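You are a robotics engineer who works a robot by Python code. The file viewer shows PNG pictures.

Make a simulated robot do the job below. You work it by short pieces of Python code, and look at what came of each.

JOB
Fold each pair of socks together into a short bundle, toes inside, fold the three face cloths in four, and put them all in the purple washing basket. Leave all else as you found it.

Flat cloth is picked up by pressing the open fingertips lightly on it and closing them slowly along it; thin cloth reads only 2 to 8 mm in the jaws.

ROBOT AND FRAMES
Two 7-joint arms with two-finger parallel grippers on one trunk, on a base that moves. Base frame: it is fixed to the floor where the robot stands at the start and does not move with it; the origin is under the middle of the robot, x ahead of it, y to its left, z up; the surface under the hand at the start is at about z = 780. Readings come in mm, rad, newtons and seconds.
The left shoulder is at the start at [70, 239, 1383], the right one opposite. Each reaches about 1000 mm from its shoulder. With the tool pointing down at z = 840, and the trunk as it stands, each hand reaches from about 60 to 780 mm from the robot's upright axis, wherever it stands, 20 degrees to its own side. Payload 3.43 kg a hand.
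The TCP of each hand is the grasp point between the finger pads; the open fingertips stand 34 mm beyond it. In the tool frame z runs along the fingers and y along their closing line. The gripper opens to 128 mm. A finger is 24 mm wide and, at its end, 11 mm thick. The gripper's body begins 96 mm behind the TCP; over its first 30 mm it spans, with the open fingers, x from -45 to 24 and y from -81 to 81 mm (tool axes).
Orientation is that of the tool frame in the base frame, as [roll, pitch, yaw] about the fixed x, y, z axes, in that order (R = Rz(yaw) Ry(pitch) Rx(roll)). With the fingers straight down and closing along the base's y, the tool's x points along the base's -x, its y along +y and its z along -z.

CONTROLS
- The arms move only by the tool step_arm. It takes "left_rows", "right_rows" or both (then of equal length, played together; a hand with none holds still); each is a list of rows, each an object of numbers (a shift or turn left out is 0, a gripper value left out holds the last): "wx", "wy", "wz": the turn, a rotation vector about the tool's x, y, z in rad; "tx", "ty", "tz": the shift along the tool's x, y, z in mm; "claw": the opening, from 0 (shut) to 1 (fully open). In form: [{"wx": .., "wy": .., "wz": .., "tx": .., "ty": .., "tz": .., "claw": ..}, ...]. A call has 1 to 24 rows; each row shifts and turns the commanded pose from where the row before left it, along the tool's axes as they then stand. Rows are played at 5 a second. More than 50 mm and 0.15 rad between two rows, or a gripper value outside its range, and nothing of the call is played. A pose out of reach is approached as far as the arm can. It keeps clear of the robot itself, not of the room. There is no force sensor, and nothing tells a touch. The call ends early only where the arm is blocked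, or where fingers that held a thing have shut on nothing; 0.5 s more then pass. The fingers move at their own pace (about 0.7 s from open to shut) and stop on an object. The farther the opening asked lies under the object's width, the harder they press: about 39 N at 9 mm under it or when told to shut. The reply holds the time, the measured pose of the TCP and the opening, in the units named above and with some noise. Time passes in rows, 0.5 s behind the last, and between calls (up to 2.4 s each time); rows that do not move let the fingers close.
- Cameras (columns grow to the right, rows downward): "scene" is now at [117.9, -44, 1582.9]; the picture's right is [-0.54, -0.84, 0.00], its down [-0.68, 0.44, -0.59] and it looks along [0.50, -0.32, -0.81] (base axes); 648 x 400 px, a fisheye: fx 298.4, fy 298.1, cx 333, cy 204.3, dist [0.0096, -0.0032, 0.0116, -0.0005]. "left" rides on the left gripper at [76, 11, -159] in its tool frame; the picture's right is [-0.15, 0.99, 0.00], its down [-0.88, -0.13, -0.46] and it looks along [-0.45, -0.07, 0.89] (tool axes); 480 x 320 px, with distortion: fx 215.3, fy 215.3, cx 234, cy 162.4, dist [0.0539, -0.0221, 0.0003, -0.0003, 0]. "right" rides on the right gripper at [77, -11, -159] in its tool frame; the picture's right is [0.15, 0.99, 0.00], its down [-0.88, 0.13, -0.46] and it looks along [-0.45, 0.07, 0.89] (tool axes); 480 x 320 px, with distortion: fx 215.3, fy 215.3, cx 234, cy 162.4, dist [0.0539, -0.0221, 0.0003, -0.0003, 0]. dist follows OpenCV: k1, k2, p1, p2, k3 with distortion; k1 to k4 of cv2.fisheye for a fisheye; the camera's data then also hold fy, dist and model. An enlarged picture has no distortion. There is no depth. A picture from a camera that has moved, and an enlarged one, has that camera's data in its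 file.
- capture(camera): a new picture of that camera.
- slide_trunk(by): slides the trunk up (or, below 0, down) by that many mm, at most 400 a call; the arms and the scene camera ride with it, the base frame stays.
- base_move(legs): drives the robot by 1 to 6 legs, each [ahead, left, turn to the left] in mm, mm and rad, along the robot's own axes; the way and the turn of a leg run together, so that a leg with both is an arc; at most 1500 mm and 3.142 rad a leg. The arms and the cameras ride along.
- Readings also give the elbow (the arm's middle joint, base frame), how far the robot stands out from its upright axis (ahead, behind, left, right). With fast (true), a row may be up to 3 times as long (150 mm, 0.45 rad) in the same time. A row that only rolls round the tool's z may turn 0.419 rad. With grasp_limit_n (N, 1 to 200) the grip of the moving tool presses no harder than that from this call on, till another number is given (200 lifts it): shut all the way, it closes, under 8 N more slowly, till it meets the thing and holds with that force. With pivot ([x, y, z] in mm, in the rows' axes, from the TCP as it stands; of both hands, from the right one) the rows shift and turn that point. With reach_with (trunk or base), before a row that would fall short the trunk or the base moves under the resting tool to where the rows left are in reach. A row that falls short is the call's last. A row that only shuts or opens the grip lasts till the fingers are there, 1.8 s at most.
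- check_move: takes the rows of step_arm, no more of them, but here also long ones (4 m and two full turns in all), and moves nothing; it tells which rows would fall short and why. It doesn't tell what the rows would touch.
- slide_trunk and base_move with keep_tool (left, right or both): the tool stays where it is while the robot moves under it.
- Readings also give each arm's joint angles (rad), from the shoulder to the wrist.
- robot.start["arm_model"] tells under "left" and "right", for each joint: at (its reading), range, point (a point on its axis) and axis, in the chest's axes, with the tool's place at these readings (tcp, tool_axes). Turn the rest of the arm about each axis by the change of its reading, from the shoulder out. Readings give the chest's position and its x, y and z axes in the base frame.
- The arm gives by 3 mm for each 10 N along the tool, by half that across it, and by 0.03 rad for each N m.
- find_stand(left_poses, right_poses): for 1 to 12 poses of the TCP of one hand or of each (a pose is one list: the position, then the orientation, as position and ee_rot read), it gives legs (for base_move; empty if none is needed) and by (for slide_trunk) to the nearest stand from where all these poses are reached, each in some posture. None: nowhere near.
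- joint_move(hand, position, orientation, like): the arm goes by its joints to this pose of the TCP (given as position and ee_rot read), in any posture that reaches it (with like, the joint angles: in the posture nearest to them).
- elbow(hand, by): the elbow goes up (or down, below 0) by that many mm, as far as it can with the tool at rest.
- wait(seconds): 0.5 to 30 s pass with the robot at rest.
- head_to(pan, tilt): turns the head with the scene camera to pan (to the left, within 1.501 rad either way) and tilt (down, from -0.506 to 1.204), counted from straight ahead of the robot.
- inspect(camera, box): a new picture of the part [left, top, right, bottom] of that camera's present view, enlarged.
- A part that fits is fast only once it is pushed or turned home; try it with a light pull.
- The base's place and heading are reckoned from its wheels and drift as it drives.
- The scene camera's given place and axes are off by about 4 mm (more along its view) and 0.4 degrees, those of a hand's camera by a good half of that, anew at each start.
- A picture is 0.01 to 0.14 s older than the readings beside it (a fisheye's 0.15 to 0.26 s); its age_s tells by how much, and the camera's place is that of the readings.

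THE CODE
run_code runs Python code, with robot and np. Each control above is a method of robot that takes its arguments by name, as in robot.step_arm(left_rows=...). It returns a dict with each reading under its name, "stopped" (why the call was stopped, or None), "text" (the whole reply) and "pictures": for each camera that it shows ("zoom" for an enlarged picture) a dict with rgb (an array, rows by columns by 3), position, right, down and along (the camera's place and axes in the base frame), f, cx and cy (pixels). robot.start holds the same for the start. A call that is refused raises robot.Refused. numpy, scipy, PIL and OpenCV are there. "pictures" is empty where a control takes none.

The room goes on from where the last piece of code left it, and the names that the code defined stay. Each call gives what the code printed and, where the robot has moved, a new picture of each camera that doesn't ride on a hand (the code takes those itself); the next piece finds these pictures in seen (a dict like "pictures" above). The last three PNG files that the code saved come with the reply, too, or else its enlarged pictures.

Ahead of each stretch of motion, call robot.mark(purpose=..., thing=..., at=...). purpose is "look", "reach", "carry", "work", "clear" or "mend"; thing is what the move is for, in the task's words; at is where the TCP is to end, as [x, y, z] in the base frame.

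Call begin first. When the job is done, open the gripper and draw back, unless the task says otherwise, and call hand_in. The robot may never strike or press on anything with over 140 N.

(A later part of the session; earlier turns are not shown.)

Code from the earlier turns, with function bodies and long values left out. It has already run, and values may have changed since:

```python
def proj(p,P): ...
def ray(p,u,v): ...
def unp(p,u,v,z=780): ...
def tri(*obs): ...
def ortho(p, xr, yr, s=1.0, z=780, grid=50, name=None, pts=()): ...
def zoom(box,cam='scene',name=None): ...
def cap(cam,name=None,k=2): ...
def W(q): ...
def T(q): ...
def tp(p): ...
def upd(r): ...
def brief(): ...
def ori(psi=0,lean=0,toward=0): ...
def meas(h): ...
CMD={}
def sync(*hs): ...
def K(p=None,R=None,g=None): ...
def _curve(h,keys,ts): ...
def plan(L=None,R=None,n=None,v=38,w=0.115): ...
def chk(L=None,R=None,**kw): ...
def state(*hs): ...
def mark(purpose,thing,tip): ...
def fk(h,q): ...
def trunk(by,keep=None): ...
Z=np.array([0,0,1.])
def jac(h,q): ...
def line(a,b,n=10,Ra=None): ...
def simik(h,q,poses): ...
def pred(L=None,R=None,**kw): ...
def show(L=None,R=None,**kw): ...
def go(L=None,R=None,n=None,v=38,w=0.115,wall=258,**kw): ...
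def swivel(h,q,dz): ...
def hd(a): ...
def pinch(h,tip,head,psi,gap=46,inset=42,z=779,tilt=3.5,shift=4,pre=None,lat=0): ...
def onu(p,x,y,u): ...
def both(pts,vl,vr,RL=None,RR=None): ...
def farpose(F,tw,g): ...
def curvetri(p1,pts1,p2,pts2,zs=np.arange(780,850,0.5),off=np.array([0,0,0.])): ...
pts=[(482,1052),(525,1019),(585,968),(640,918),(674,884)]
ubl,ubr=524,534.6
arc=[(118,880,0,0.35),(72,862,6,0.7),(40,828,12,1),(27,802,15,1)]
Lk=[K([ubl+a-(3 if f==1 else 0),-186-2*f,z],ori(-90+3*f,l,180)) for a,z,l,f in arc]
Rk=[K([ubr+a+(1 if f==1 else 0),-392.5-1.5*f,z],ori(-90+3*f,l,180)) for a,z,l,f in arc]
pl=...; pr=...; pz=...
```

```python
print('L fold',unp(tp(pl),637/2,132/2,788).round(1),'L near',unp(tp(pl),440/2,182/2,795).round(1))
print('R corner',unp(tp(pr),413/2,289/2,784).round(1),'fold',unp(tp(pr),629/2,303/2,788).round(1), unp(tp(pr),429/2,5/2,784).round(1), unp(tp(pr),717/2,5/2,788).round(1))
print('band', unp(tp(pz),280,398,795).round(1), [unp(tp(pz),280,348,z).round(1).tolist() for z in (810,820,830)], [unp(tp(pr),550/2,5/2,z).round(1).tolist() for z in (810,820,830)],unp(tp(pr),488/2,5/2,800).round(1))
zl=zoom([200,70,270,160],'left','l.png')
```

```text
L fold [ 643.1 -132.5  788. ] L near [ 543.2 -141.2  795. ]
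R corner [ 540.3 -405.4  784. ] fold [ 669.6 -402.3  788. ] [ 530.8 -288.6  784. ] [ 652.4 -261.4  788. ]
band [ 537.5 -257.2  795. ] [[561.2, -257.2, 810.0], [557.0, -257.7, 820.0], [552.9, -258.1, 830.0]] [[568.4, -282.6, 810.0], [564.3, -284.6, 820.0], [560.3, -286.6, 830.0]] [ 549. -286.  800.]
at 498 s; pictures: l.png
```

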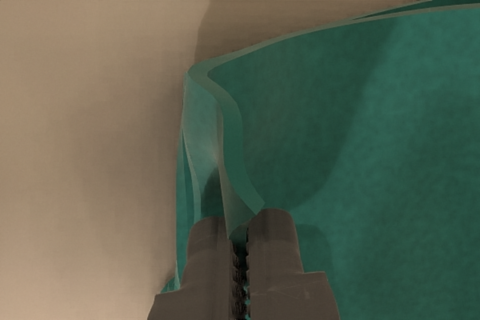

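```python
pL=CMD['left'][0].copy(); pR=CMD['right'][0].copy()
Lk=[K(pL+[2,3,0],None,26),K(pL+[-30,14,3]),K(pL+[-48,35,45],ori(-84,8,180)),K([545,-40,905],ori(-60),40)]
Rk=[K(pR+[-1,0,0],None,26),K(pR+[-26,6,5]),K(pR+[-40,14,45],ori(-84,8,180)),K([545,-310,900],ori(-50),41)]
if show(Lk,Rk,n=[2,3,2,5]):
    mark('clear','green face cloth',Lk[-1][0])
    go(L=Lk,R=Rk,n=[2,3,2,5])
    pz=zoom([270,200,390,300],'scene','z.png')
    pl=cap('left','l.png'); pr=cap('right','r.png')
```

```text
left elbow v 138.0 263.0 zmin 1155.0 end [ 411.  263. 1251.] q end [ 0.95  0.89 -1.52  2.1   1.01 -1.4   0.2 ] |q|max [0.95 0.89 1.75 2.16 1.01 1.46 0.21]
right elbow v -705.0 -629.0 zmin 1192.0 end [ 562. -629. 1282.] q end [ 1.25  0.31 -1.91  1.92 -2.03  1.28 -0.54] |q|max [1.25 0.5  1.92 2.05 2.62 1.35 0.54]
rows 13 every row is in reach
elbow [138. 139. 142. 147. 153. 164. 179. 196. 219. 239. 255. 263.]
Traceback (most recent call last):
  File "code169", line 6, in <module>
    go(L=Lk,R=Rk,n=[2,3,2,5])
    ~~^^^^^^^^^^^^^^^^^^^^^^^
  File "code27", line 28, in go
    if E[:,1].max()>max(wall,now+6): print('elbow',E[:,1].round()); raise RuntimeError('left elbow near wall; nothing moved')
                                                                    ^^^^^^^^^^^^^^^^^^^^^^^^^^^^^^^^^^^^^^^^^^^^^^^^^^^^^^^^^
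RuntimeError: left elbow near wall; nothing moved
at 498 s; pictures: scene
```

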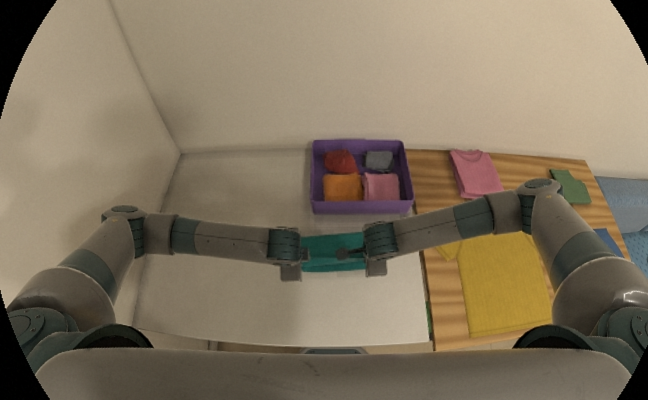

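```python
Lk[-1]=K([530,-95,890],ori(-75),40); Rk[-1]=K([540,-330,895],ori(-55),41)
if show(Lk,Rk,n=[2,3,2,4]):
    mark('clear','green face cloth',Lk[-1][0])
    go(L=Lk,R=Rk,n=[2,3,2,4])
    pz=zoom([270,200,390,300],'scene','z.png')
    pl=cap('left','l.png'); pr=cap('right','r.png')
```

```text
left elbow v 138.0 225.0 zmin 1155.0 end [ 440.  225. 1230.] q end [ 0.95  0.77 -1.59  2.1   0.96 -1.42  0.08] |q|max [0.95 0.77 1.75 2.15 0.96 1.45 0.15]
right elbow v -705.0 -650.0 zmin 1192.0 end [ 554. -650. 1277.] q end [ 1.23  0.36 -1.91  1.95 -2.05  1.29 -0.47] |q|max [1.23 0.5  1.92 2.05 2.62 1.35 0.47]
rows 12 every row is in reach
left tip [531.4 -96.1 887.6] err [ 1.4 -1.1 -2.4] 0.009 gap 39.9 elb [ 440.  223. 1230.] q [ 0.96  0.77 -1.6   2.1   0.95 -1.42  0.09]
right tip [ 539.5 -329.5  894.4] err [-0.5  0.5 -0.6] 0.007 gap 41.2 elb [ 554. -650. 1273.] q [ 1.23  0.35 -1.91  1.95 -2.07  1.3  -0.45]
 t 502.0 out [540.0, 300.0, 580.0, 430.0] chest 1421.7
at 502 s; pictures: scene, z.png, l.png, r.png
```

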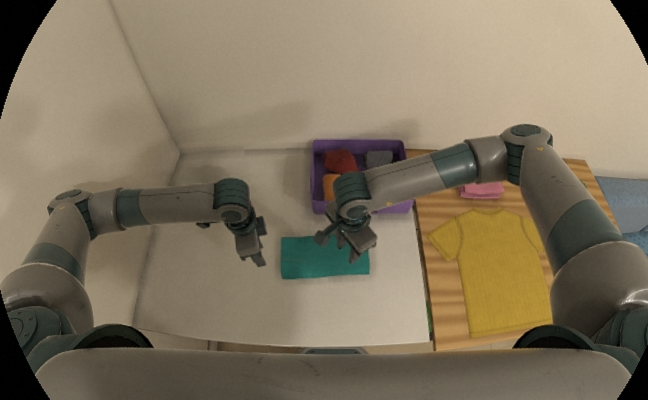

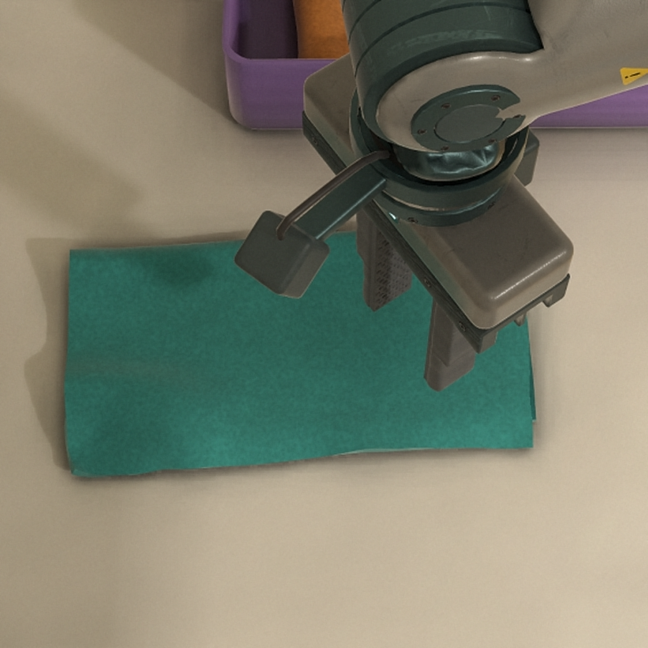

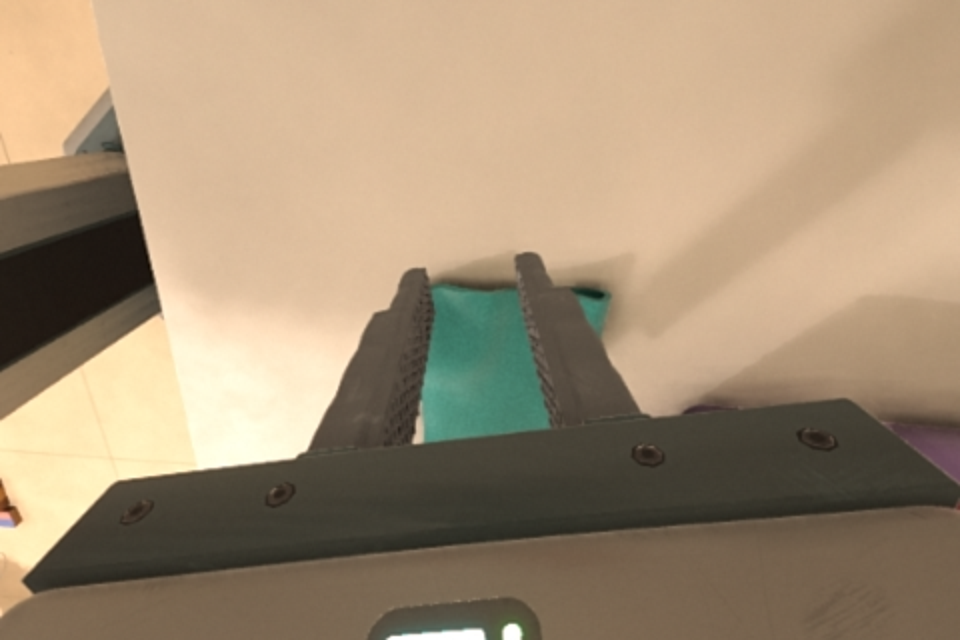

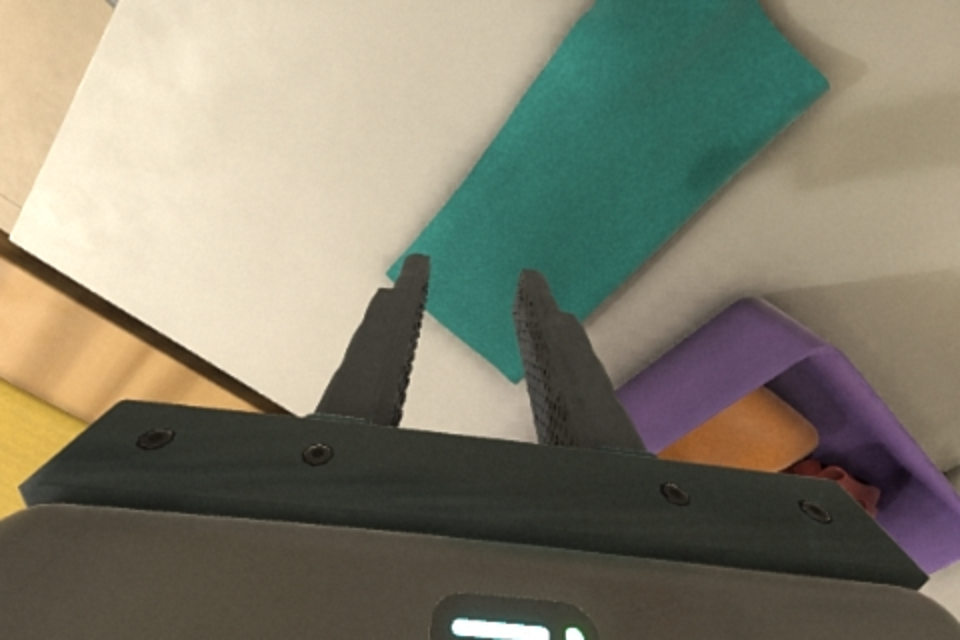

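```python
for nm,(x,y) in dict(NL=(72,475),FL=(69,250),Lm=(64,370),NRt=(532,446),NRb=(536,418),Nm=(300,461),Fm=(240,240)).items(): print(nm,(unp(tp(pz),x,y,787)+[5,0,0]).round(1))
for nm,(x,y) in dict(FL=(829,87),FR=(516,383),NR=(386,274)).items(): print(nm,unp(tp(pr),x/2,y/2,788).round(1))
print('L',[unp(tp(pl),x/2,y/2,786).round(1).tolist() for x,y in ((611,294),(500,290),(440,284))])
pz2=zoom([272,230,312,285],'scene','z.png'); zl=zoom([200,125,320,190],'left','l.png')
```

```text
NL [ 500.8 -143.   787. ]
FL [ 637.7 -128.5  787. ]
Lm [ 561.8 -132.8  787. ]
NRt [ 517.1 -397.2  787. ]
NRb [ 533.3 -400.5  787. ]
Nm [ 508.6 -268.3  787. ]
Fm [ 644.3 -230.5  787. ]
FL [ 640.7 -121.   788. ]
FR [ 660.3 -398.2  788. ]
NR [ 519.6 -396.   788. ]
L [[642.5, -131.4, 786.0], [560.6, -138.0, 786.0], [516.2, -138.6, 786.0]]
at 502 s; pictures: z.png, l.png
```

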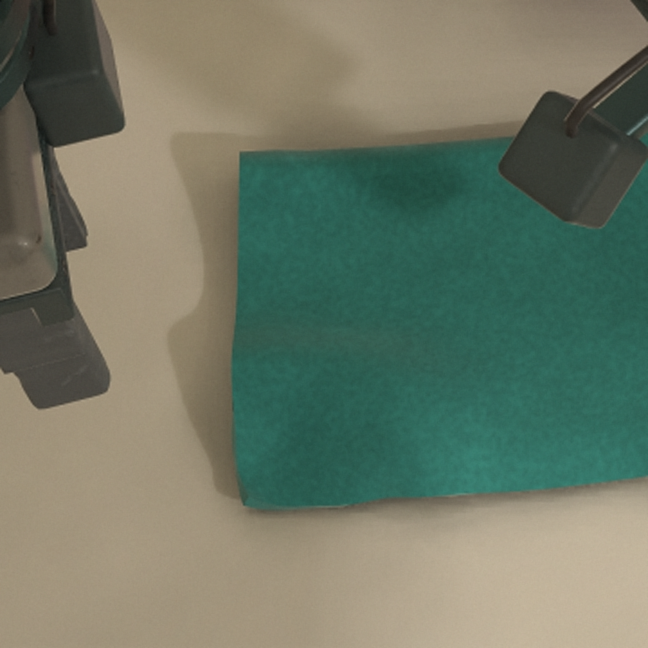

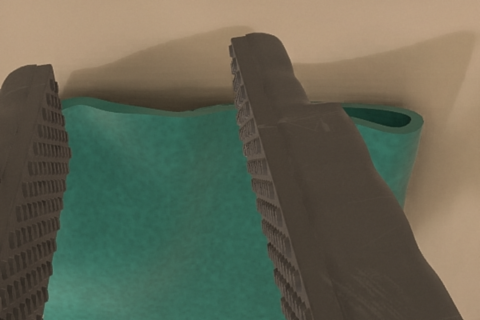

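```python
head=-86; d=hd(head); edge=np.array([583,-135.5,0.]); c=edge+(37-20.5)*d
Rm=ori(4,5.5,head+180)
Lk=[K([620,-20,915],ori(-50)),K([690,75,935],ori(-20)),K()]
Rk=[K([555,-270,885],ori(-30)),K(c+850*Z+[-3,-15,0],ori(-5,3,head+180)),K(c+808*Z,Rm,41)]
if show(Lk,Rk,n=[4,4,3]):
    mark('reach','green face cloth',c+808*Z)
    go(L=Lk,R=Rk,n=[4,4,3])
    pr=cap('right','r.png')
```

```text
left elbow v 232.0 272.0 zmin 1237.0 end [ 422.  272. 1282.] q end [ 1.04  0.91 -1.36  1.65  1.23 -1.38  0.38] |q|max [1.04 0.91 1.57 2.07 1.23 1.42 0.38]
right elbow v -639.0 -420.0 zmin 1244.0 end [ 545. -420. 1244.] q end [ 1.16 -0.18 -2.04  1.21 -1.86  1.18 -1.65] |q|max [1.27 0.33 2.04 1.93 2.04 1.28 1.65]
rows 12 every row is in reach
elbow [232. 241. 248. 253. 259. 265. 269. 271. 272. 272. 272. 272.]
Traceback (most recent call last):
  File "code172", line 7, in <module>
    go(L=Lk,R=Rk,n=[4,4,3])
    ~~^^^^^^^^^^^^^^^^^^^^^
  File "code27", line 28, in go
    if E[:,1].max()>max(wall,now+6): print('elbow',E[:,1].round()); raise RuntimeError('left elbow near wall; nothing moved')
                                                                    ^^^^^^^^^^^^^^^^^^^^^^^^^^^^^^^^^^^^^^^^^^^^^^^^^^^^^^^^^
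RuntimeError: left elbow near wall; nothing moved
at 502 s; pictures: scene
```

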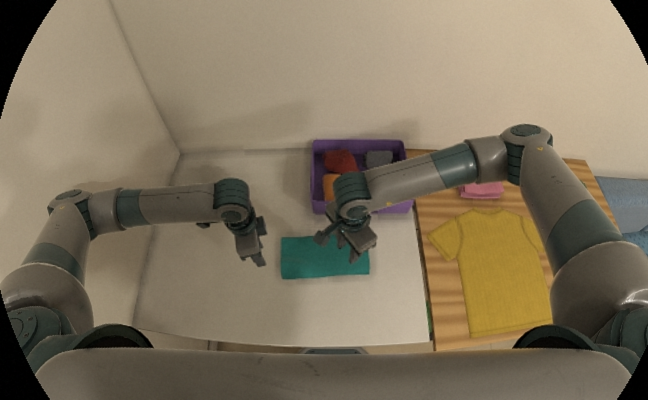

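```python
Lk=[K([650,-60,900],ori(-55)),K([750,10,905],ori(-30)),K([800,65,905],ori(-15))]
if show(Lk,Rk,n=[4,4,3]):
    mark('reach','green face cloth',c+808*Z)
    go(L=Lk,R=Rk,n=[4,4,3])
    pr=cap('right','r.png')
```

```text
left elbow v 187.0 225.0 zmin 1234.0 end [ 493.  187. 1261.] q end [ 1.09  0.65 -1.34  1.14  1.25 -1.35  0.21] |q|max [1.09 0.77 1.57 2.05 1.25 1.42 0.21]
right elbow v -639.0 -420.0 zmin 1244.0 end [ 546. -420. 1244.] q end [ 1.16 -0.18 -2.04  1.21 -1.86  1.18 -1.65] |q|max [1.26 0.33 2.04 1.93 2.04 1.28 1.65]
rows 11 every row is in reach
left tip [800.7  66.  903.5] err [ 0.7  1.  -1.5] 0.011 gap 39.9 elb [ 490.  186. 1263.] q [ 1.09  0.66 -1.34  1.14  1.25 -1.34  0.22]
right tip [ 584.7 -152.5  807.2] err [ 0.5 -0.6 -0.8] 0.009 gap 41.2 elb [ 544. -420. 1244.] q [ 1.16 -0.19 -2.05  1.21 -1.87  1.18 -1.63]
 t 505.6 out [750.0, 300.0, 560.0, 310.0] chest 1422.4
at 506 s; pictures: scene, r.png
```

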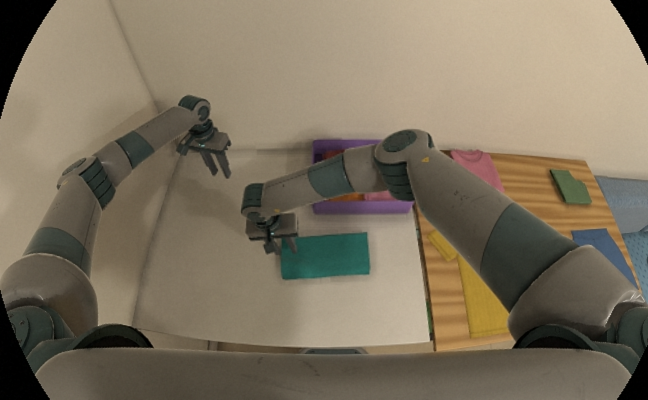

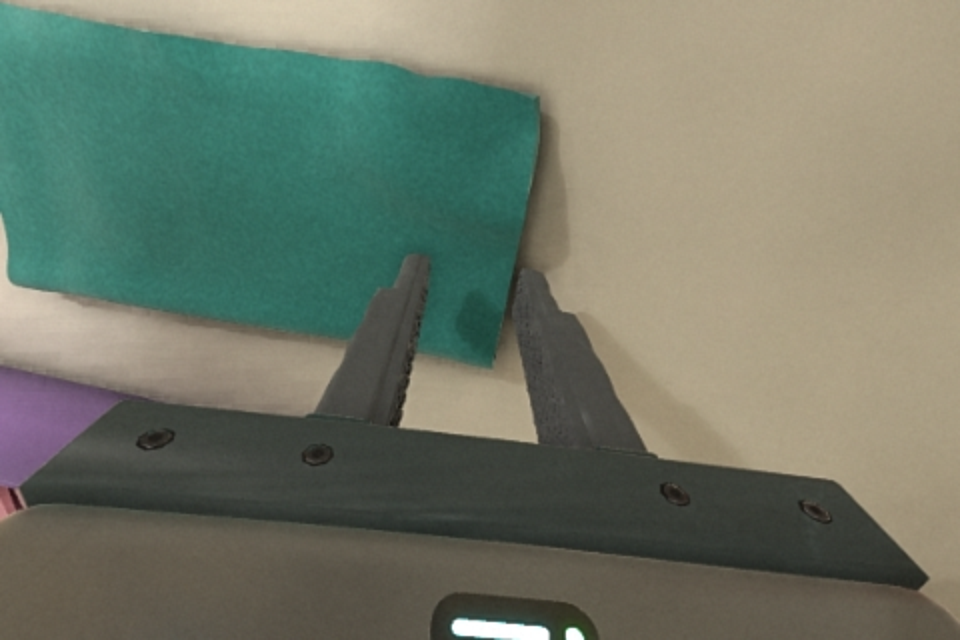

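```python
ed=np.array([unp(tp(pr),x/2,y/2,786) for x,y in ((539,97),(535,160),(521,240),(508,295),(493,367))]); print(ed.round(1))
ve=float(np.interp(583,ed[:,0],ed[:,1])); print(ve)
mark('work','green face cloth',c+780*Z)
cc=pinch('right',[583,ve+1],head,4,gap=42,inset=37,z=779.5,tilt=5.5,shift=14)
pr=cap('right','r.png'); zr=zoom([200,50,300,170],'right','r2.png'); pz=zoom([268,225,328,285],'scene','z.png'); print(cc)
```

```text
[[ 501.  -140.7  786. ]
 [ 525.7 -135.2  786. ]
 [ 563.3 -131.3  786. ]
 [ 593.9 -129.9  786. ]
 [ 640.3 -126.8  786. ]]
-130.40911319541016
right tip [ 586.3 -157.1  784.4] err [1.2 2.2 4.9] 0.005 gap 10.3 elb [ 537. -421. 1229.] q [ 1.12 -0.19 -2.06  1.16 -1.88  1.15 -1.67]
 t 508.5 out [750.0, 300.0, 560.0, 310.0] chest 1422.5
[ 585.09269421 -159.3360347     0.        ]
at 509 s; pictures: scene, r.png, r2.png, z.png
```

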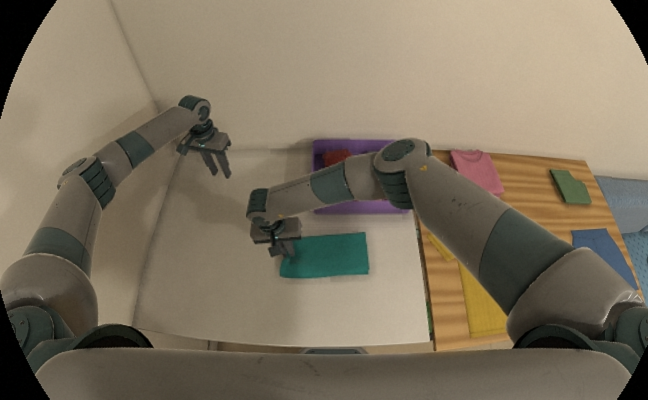

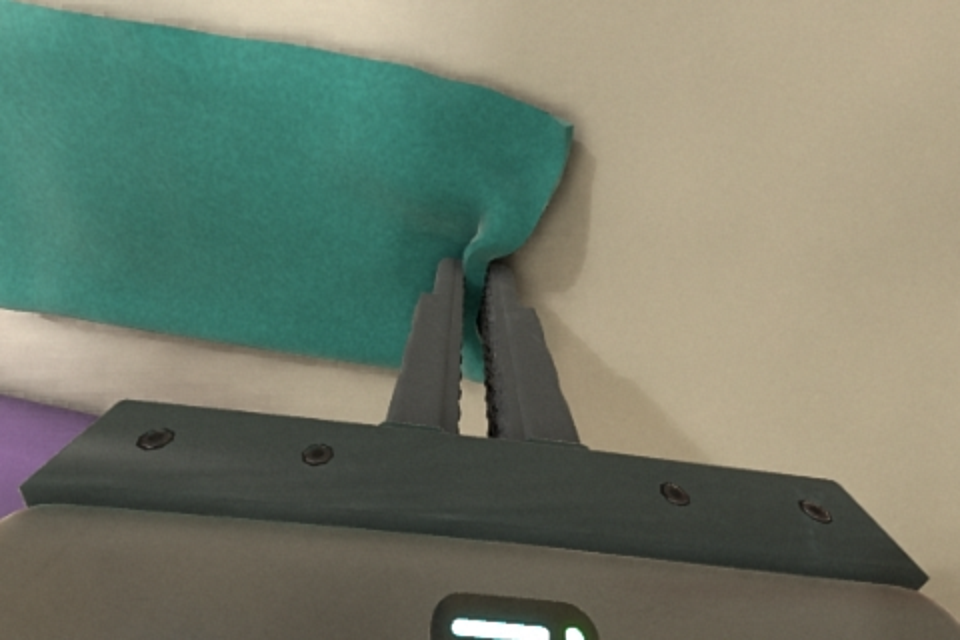

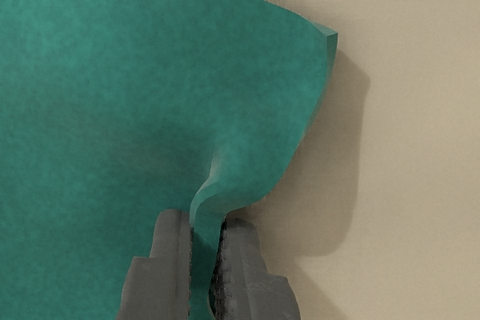

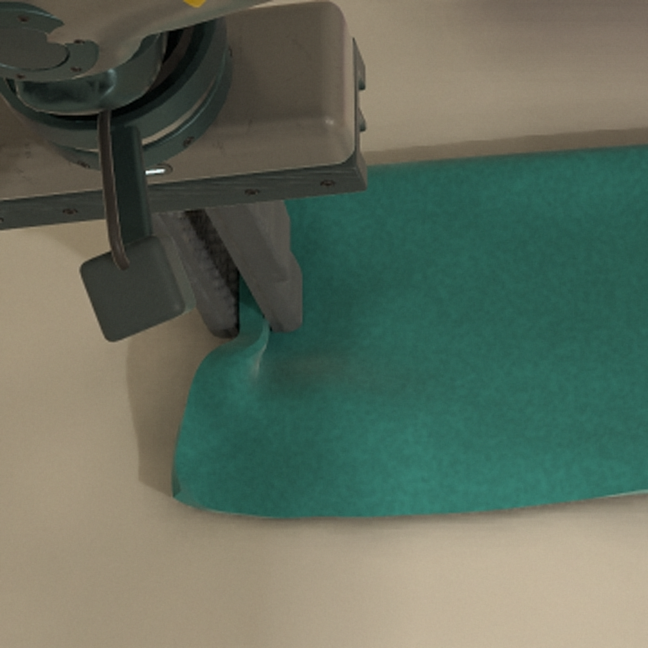

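```python
dd=hd(-86); P0=np.array([585.5,-158,0.])
def arcK(s,z,l): return K(P0+s*dd+z*Z,ori(4,l,-86))
mark('work','green face cloth',P0+190*dd+806*Z)
go(R=[arcK(16,824,-2)],n=[3])
pr=cap('right','r.png'); pl=zoom([120,0,400,180],'left','l.png'); pz=zoom([268,225,328,285],'scene','z.png')
```

```text
right tip [ 588.  -174.   823.6] err [ 1.4 -0.  -0.4] 0.001 gap 9.9 elb [ 560. -464. 1256.] q [ 1.2  -0.09 -2.03  1.35 -1.88  1.14 -1.61]
 t 509.6 out [750.0, 300.0, 560.0, 300.0] chest 1422.4
at 510 s; pictures: scene, r.png, l.png, z.png
```

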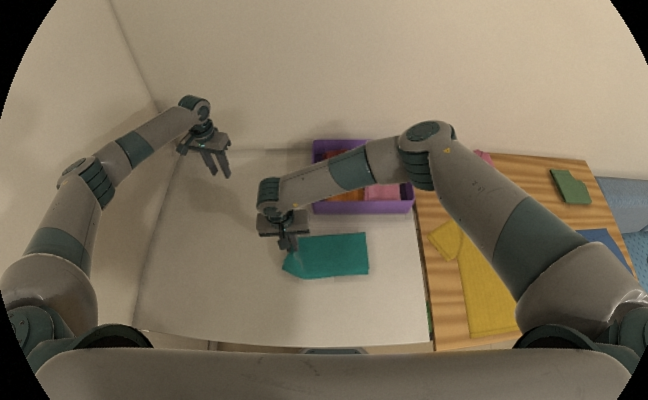

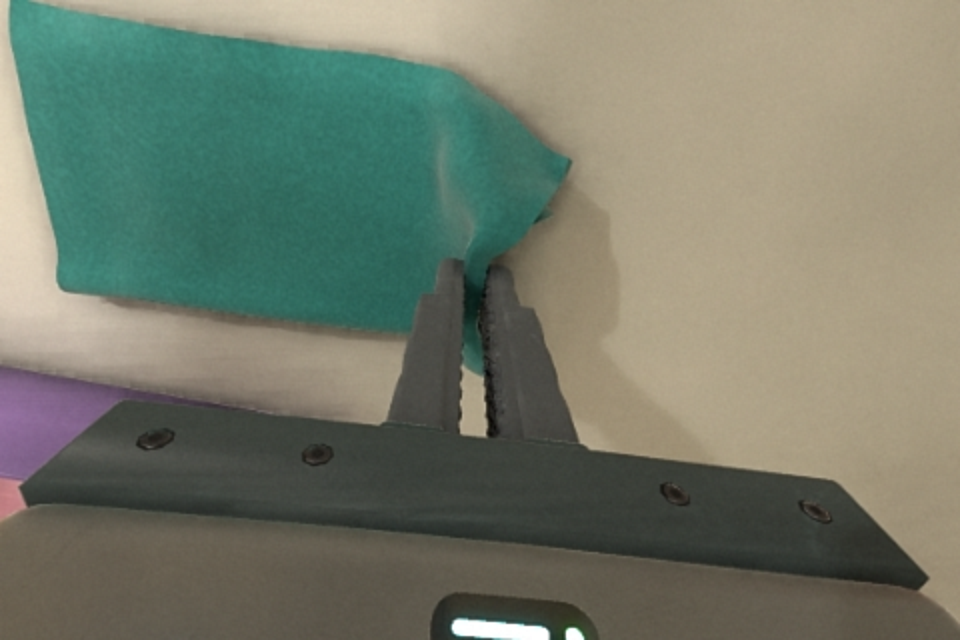

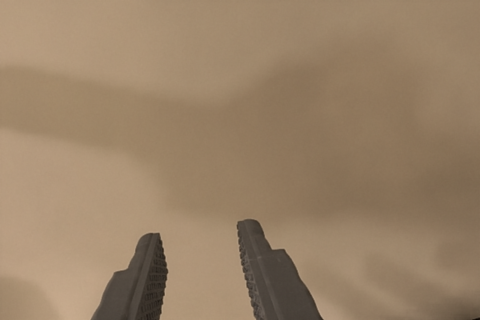

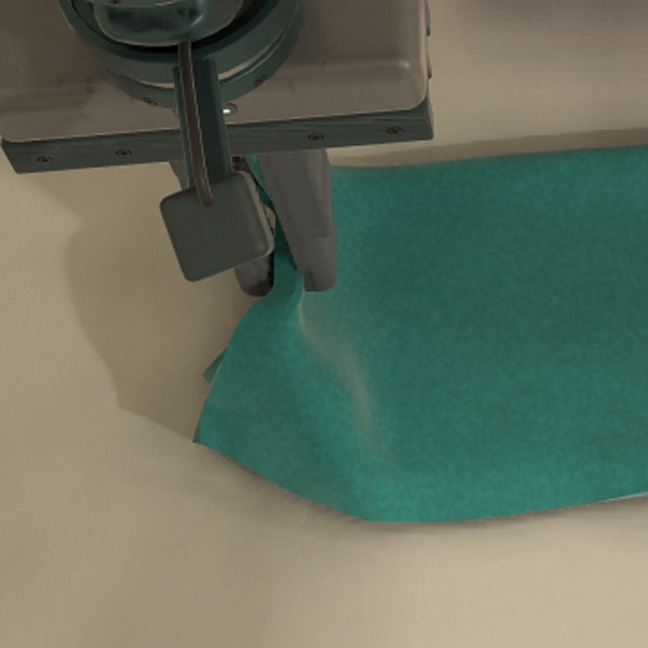

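```python
Rk=[arcK(52,858,12),arcK(103,872,32),arcK(150,856,52)]
if show(R=Rk,n=[2,3,3]):
    go(R=Rk,n=[2,3,3])
    pr=cap('right','r.png'); pz=zoom([295,215,375,295],'scene','z.png')
```

```text
right elbow v -764.0 -490.0 zmin 1177.0 end [ 429. -764. 1177.] q end [ 0.8   0.66 -1.52  1.57 -1.23  0.58 -2.87] |q|max [1.24 0.66 2.01 1.74 1.96 1.09 2.87]
rows 11 every row is in reach
right tip [ 596.5 -308.   855.9] err [ 0.5 -0.4 -0.1] 0.003 gap 6.5 elb [ 443. -766. 1190.] q [ 0.87  0.65 -1.63  1.57 -1.16  0.52 -2.9 ]
 t 512.9 out [750.0, 300.0, 560.0, 550.0] chest 1422.4
at 513 s; pictures: scene, r.png, z.png
```

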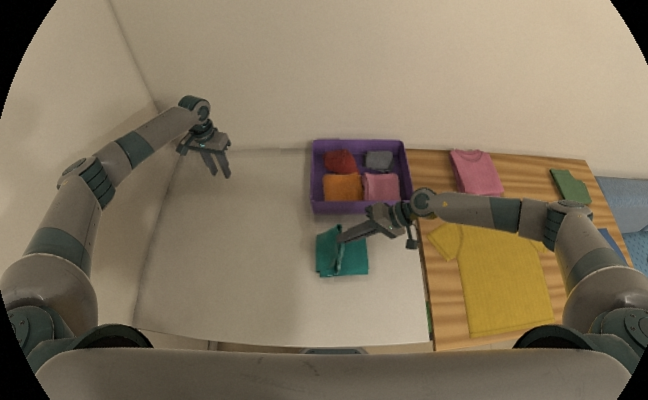

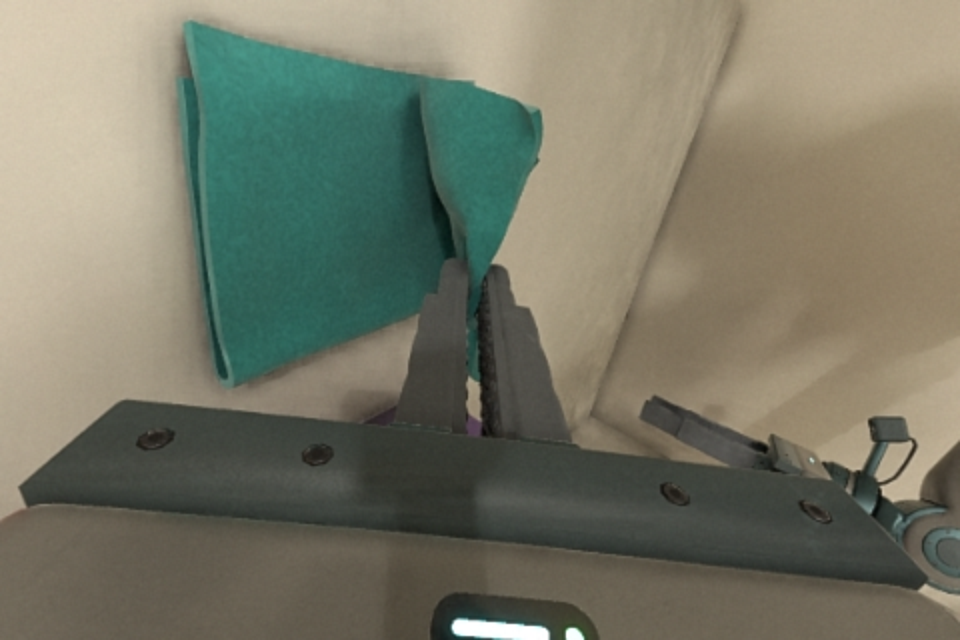

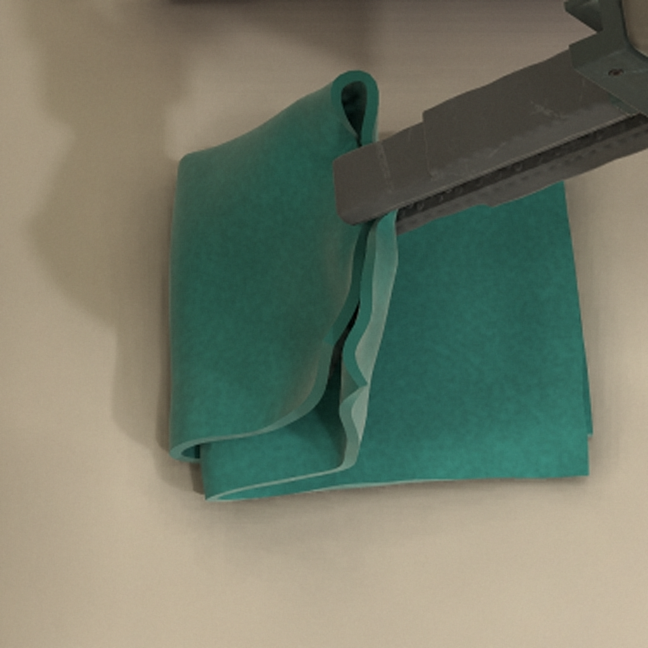

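```python
print('spine',(unp(tp(pz),172,400,792)+[5,0,0]).round(1),(unp(tp(pz),180,170,792)+[5,0,0]).round(1),'right',(unp(tp(pz),588,475,787)+[5,0,0]).round(1),(unp(tp(pz),564,185,790)+[5,0,0]).round(1))
print('inner corner',tri((tp(pz),362,385),(tp(pr),535/2,110/2)),'far',unp(tp(pr),186/2,22/2,790).round(1),unp(tp(pr),228/2,385/2,788).round(1))
Rk=[arcK(182,830,52),arcK(200,809,48)]
if show(R=Rk,n=[3,2]):
    go(R=Rk,n=[3,2])
    pr=cap('right','r.png'); pz=zoom([300,215,380,295],'scene','z.png')
```

```text
spine [ 544.5 -240.4  792. ] [ 639.8 -240.7  792. ] right [ 517.3 -394.7  787. ] [ 634.1 -392.6  790. ]
inner corner (array([ 516.97989195, -308.96117264,  871.32369263]), [2.2, 2.2]) far [ 518.  -395.4  790. ] [ 660.4 -386.5  788. ]
right elbow v -768.0 -766.0 zmin 1144.0 end [ 395. -767. 1147.] q end [ 0.66  0.67 -1.34  1.46 -1.33  0.72 -2.94] |q|max [0.8  0.67 1.53 1.55 1.33 0.73 2.97]
rows 5 every row is in reach
right tip [ 599.5 -357.6  809.2] err [ 0.  -0.1  0.2] 0.004 gap 6.5 elb [ 410. -772. 1163.] q [ 0.74  0.67 -1.48  1.46 -1.25  0.64 -2.96]
 t 514.4 out [750.0, 300.0, 560.0, 560.0] chest 1422.8
at 514 s; pictures: scene, r.png, z.png
```

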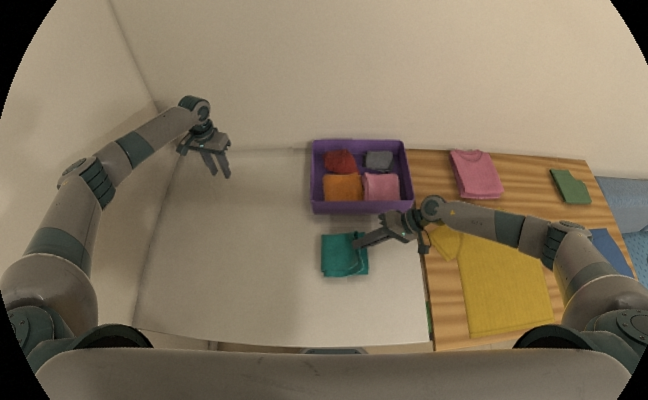

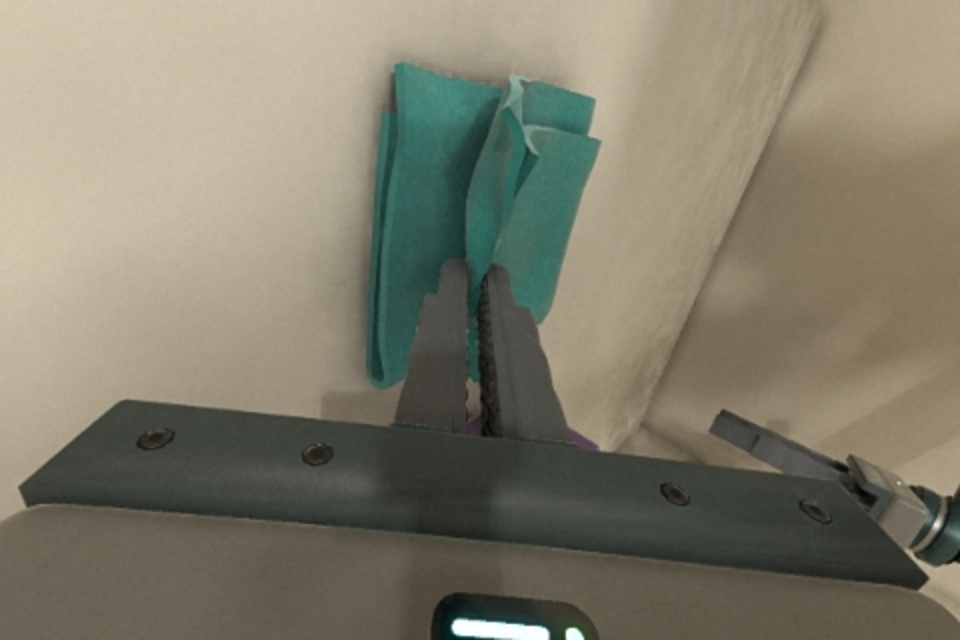

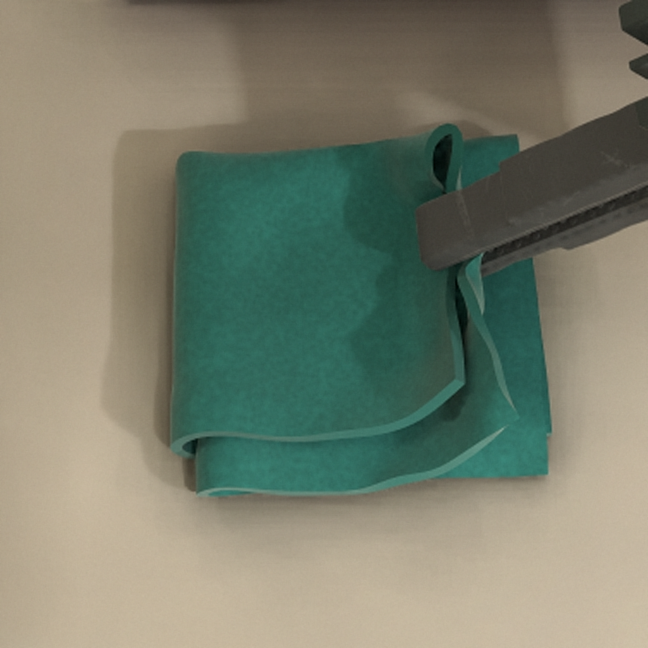

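```python
print('spine',(unp(tp(pz),172,400,794)+[5,0,0]).round(1),(unp(tp(pz),177,170,794)+[5,0,0]).round(1),'right',(unp(tp(pz),548,474,787)+[5,0,0]).round(1),(unp(tp(pz),518,136,790)+[5,0,0]).round(1))
print('inner corner',tri((tp(pz),516,422),(tp(pr),512/2,76/2)),tri((tp(pz),516,422),(tp(pr),505/2,108/2)))
print('outer corner',tri((tp(pz),463,382),(tp(pr),536/2,153/2)))
print('far loop',tri((tp(pz),447,126),(tp(pr),474/2,380/2)))
zr=zoom([200,25,310,145],'right','r.png')
```

```text
spine [ 543.6 -255.7  794. ] [ 638.9 -255.6  794. ] right [ 517.5 -395.2  787. ] [ 655.9 -392.   790. ]
inner corner (array([ 515.87484357, -380.08464355,  829.27397223]), [1.1, 1.1]) (array([ 521.39081989, -379.26518576,  826.18159358]), [3.2, 3.2])
outer corner (array([ 533.90001536, -360.91470744,  831.58386804]), [2.7, 2.7])
far loop (array([ 638.71392999, -361.28494998,  828.558735  ]), [3.0, 3.0])
at 514 s; pictures: r.png
```

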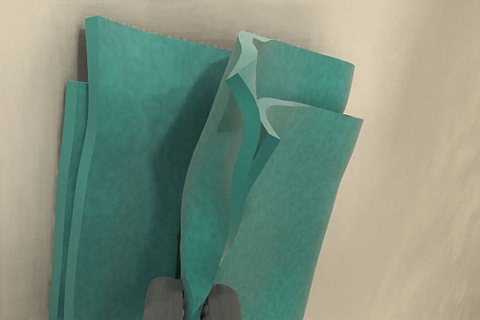

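```python
Rk=[K([603,-362,808],ori(4,44,-86)),K([603,-364,810],ori(4,34,-86),26),K([600,-392,806],ori(4,20,-86)),K([600,-418,810],ori(3,12,-86)),K([595,-410,855],ori(2,6,-86),50)]
if show(R=Rk,n=[1,2,3,2,2]):
    mark('clear','green face cloth',Rk[-1][0])
    go(R=Rk,n=[1,2,3,2,2])
    pr=cap('right','r.png'); pz=zoom([300,215,380,295],'scene','z.png')
```

```text
right elbow v -770.0 -738.0 zmin 1176.0 end [ 505. -738. 1256.] q end [ 1.13  0.58 -1.81  1.82 -2.05  1.12 -1.82] |q|max [1.13 0.68 1.81 1.82 2.05 1.12 2.84]
rows 10 every row is in reach
right tip [ 595.4 -410.2  855.1] err [ 0.4 -0.2  0.1] 0.006 gap 50.2 elb [ 506. -739. 1257.] q [ 1.13  0.58 -1.82  1.83 -2.06  1.12 -1.8 ]
 t 517.2 out [750.0, 300.0, 560.0, 520.0] chest 1423.1
at 517 s; pictures: scene, r.png, z.png
```

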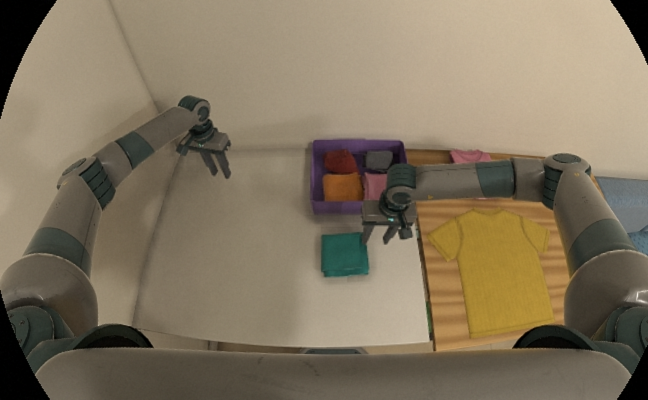

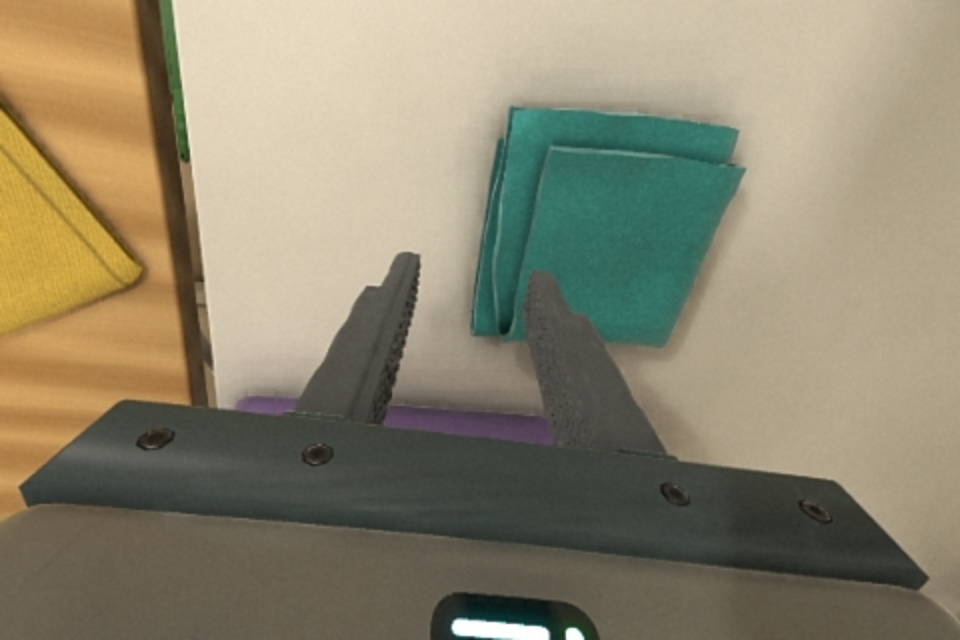

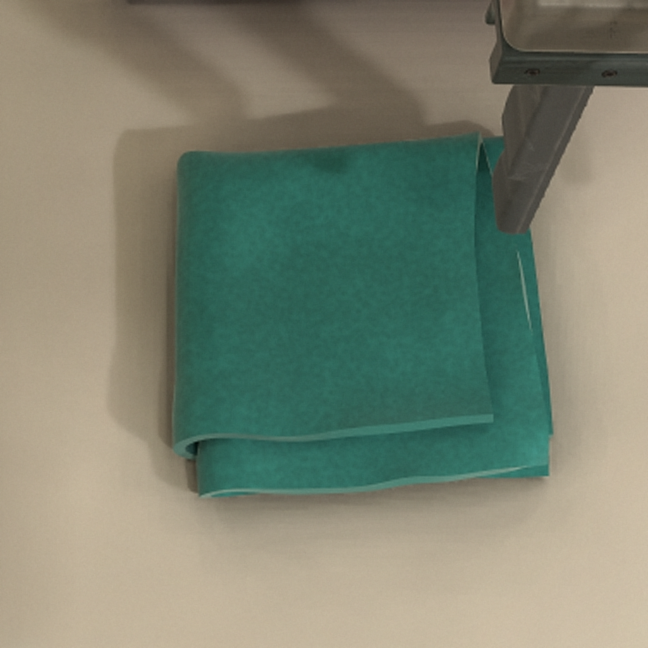

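```python
print([unp(tp(pr),x/2,y/2,z).round(1).tolist() for x,y,z in ((510,107,790),(550,147,797),(498,140,784),(473,333,788),(746,169,795),(705,255,793),(665,346,793),(739,130,790))])
c=np.array([587,-255.5-20,0.]); Rm=ori(0,10,90)
Rk=[K([590,-330,850],ori(1,3,90),56),K(c+815*Z,Rm)]
if show(R=Rk,n=[3,3]):
    mark('reach','green face cloth',c+786*Z)
    go(R=Rk,n=[3,3])
    pr=cap('right','r.png')
```

```text
[[517.4, -394.2, 790.0], [532.3, -369.2, 797.0], [534.6, -396.0, 784.0], [657.3, -387.6, 788.0], [525.0, -249.9, 795.0], [578.5, -249.1, 793.0], [647.5, -247.8, 793.0], [506.3, -261.0, 790.0]]
right elbow v -710.0 -538.0 zmin 1216.0 end [ 546. -538. 1216.] q end [ 1.09  0.1  -1.87  1.48 -2.05  1.39 -1.6 ] |q|max [1.14 0.51 1.87 1.81 2.07 1.39 1.75]
rows 6 every row is in reach
right tip [ 587.3 -275.1  814.7] err [ 0.3  0.4 -0.3] 0.005 gap 55.2 elb [ 544. -539. 1215.] q [ 1.09  0.09 -1.87  1.47 -2.06  1.39 -1.59]
 t 518.9 out [750.0, 300.0, 560.0, 320.0] chest 1423.1
at 519 s; pictures: scene, r.png
```

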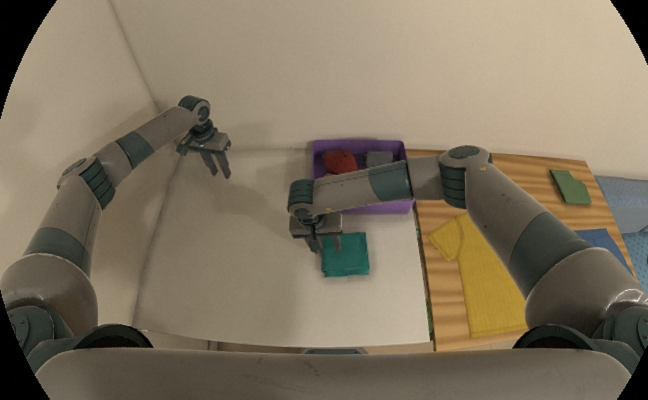

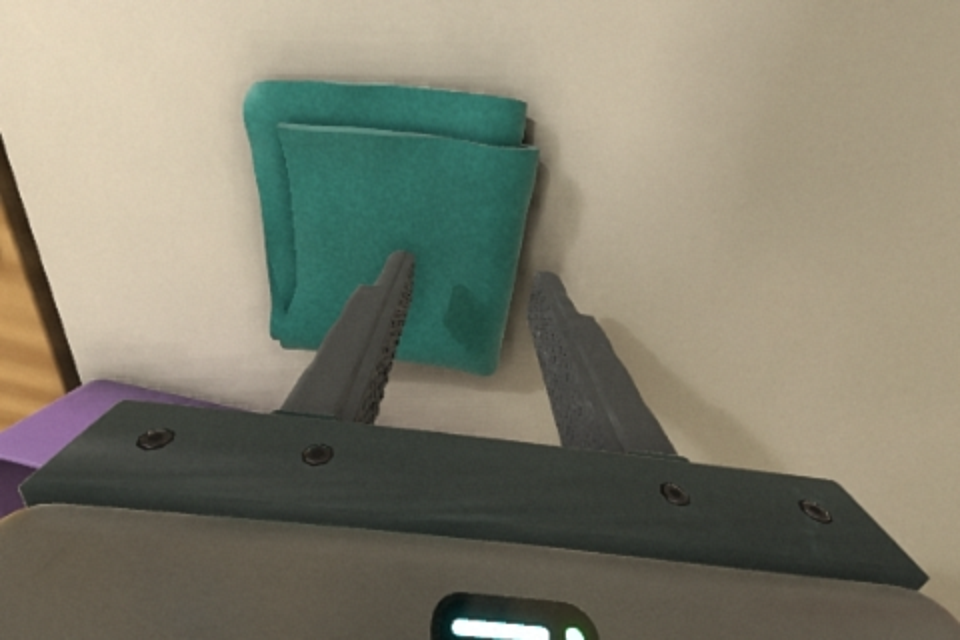

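```python
sp=np.array([unp(tp(pr),x/2,y/2,792) for x,y in ((539,150),(527,210),(514,265),(496,368))]); print(sp.round(1))
vs=float(np.interp(587,sp[:,0],sp[:,1])); vc=vs+9-28; print(vs,vc)
mark('work','green face cloth',[587,vc-19,787])
go(R=[K([587,vc,800]),K([587,vc,784])],n=[2,2])
go(R=[K([587,vc-10,784],None,36),K([587,vc-18,787],None,18),K([587,vc-19,788],None,0),K()],n=[3,3,2,1])
pr=cap('right','r.png'); pz=zoom([300,215,380,295],'scene','z.png')
```

```text
[[ 525.2 -254.3  792. ]
 [ 552.3 -254.2  792. ]
 [ 580.9 -255.1  792. ]
 [ 644.6 -253.6  792. ]]
-254.94899203835422 -273.9489920383542
right tip [ 587.6 -272.7  786.8] err [0.6 1.3 2.8] 0.007 gap 55.2 elb [ 536. -529. 1200.] q [ 1.05  0.07 -1.89  1.39 -2.08  1.34 -1.62]
 t 520.1 out [750.0, 300.0, 560.0, 310.0] chest 1423.3
right tip [ 587.9 -290.2  791.6] err [0.9 2.7 3.6] 0.008 gap 9.4 elb [ 539. -547. 1205.] q [ 1.06  0.11 -1.9   1.44 -2.09  1.35 -1.61]
 t 522.4 out [750.0, 300.0, 560.0, 330.0] chest 1423.1
at 523 s; pictures: scene, r.png, z.png
```

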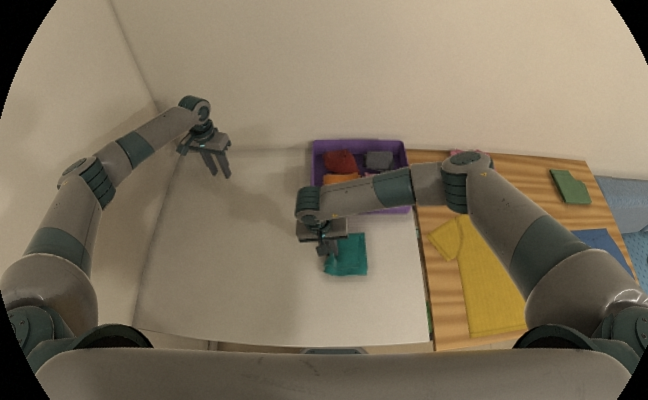

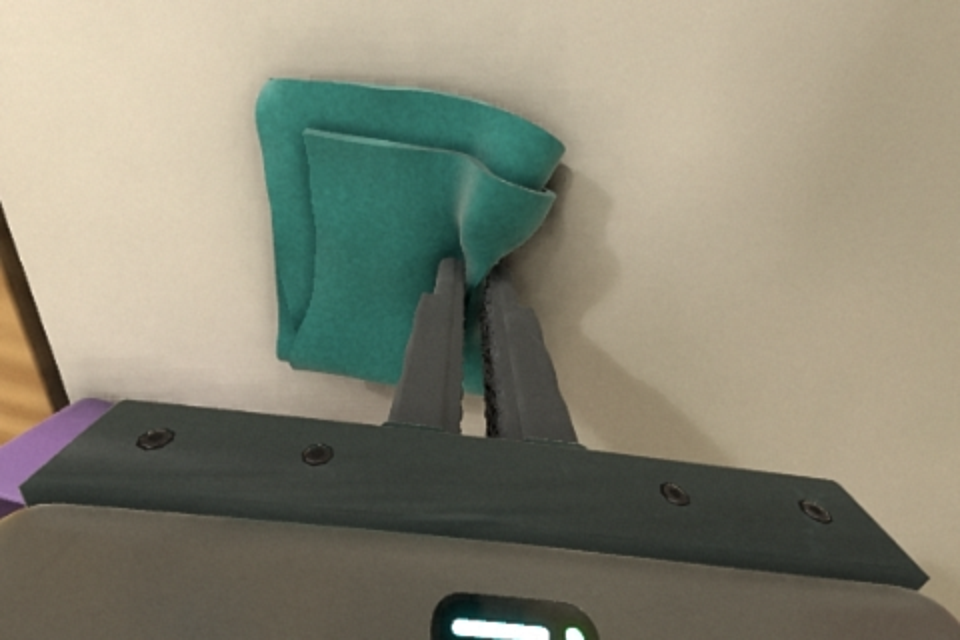

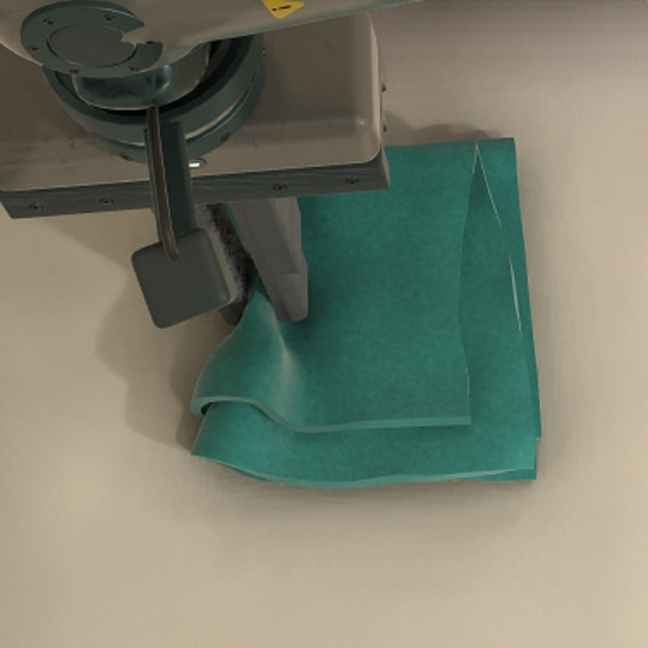

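```python
mark('carry','green face cloth',[588,-305,825])
go(R=[K([588,-304,824],ori(0,7,90))],n=[3])
pr=cap('right','r.png'); pz=zoom([305,225,370,290],'scene','z.png')
```

```text
right tip [ 589.2 -304.   823.4] err [ 1.2 -0.  -0.6] 0.01 gap 8.8 elb [ 546. -582. 1224.] q [ 1.11  0.19 -1.87  1.58 -2.08  1.34 -1.59]
 t 525.0 out [750.0, 300.0, 560.0, 360.0] chest 1423.1
at 525 s; pictures: scene, r.png, z.png
```

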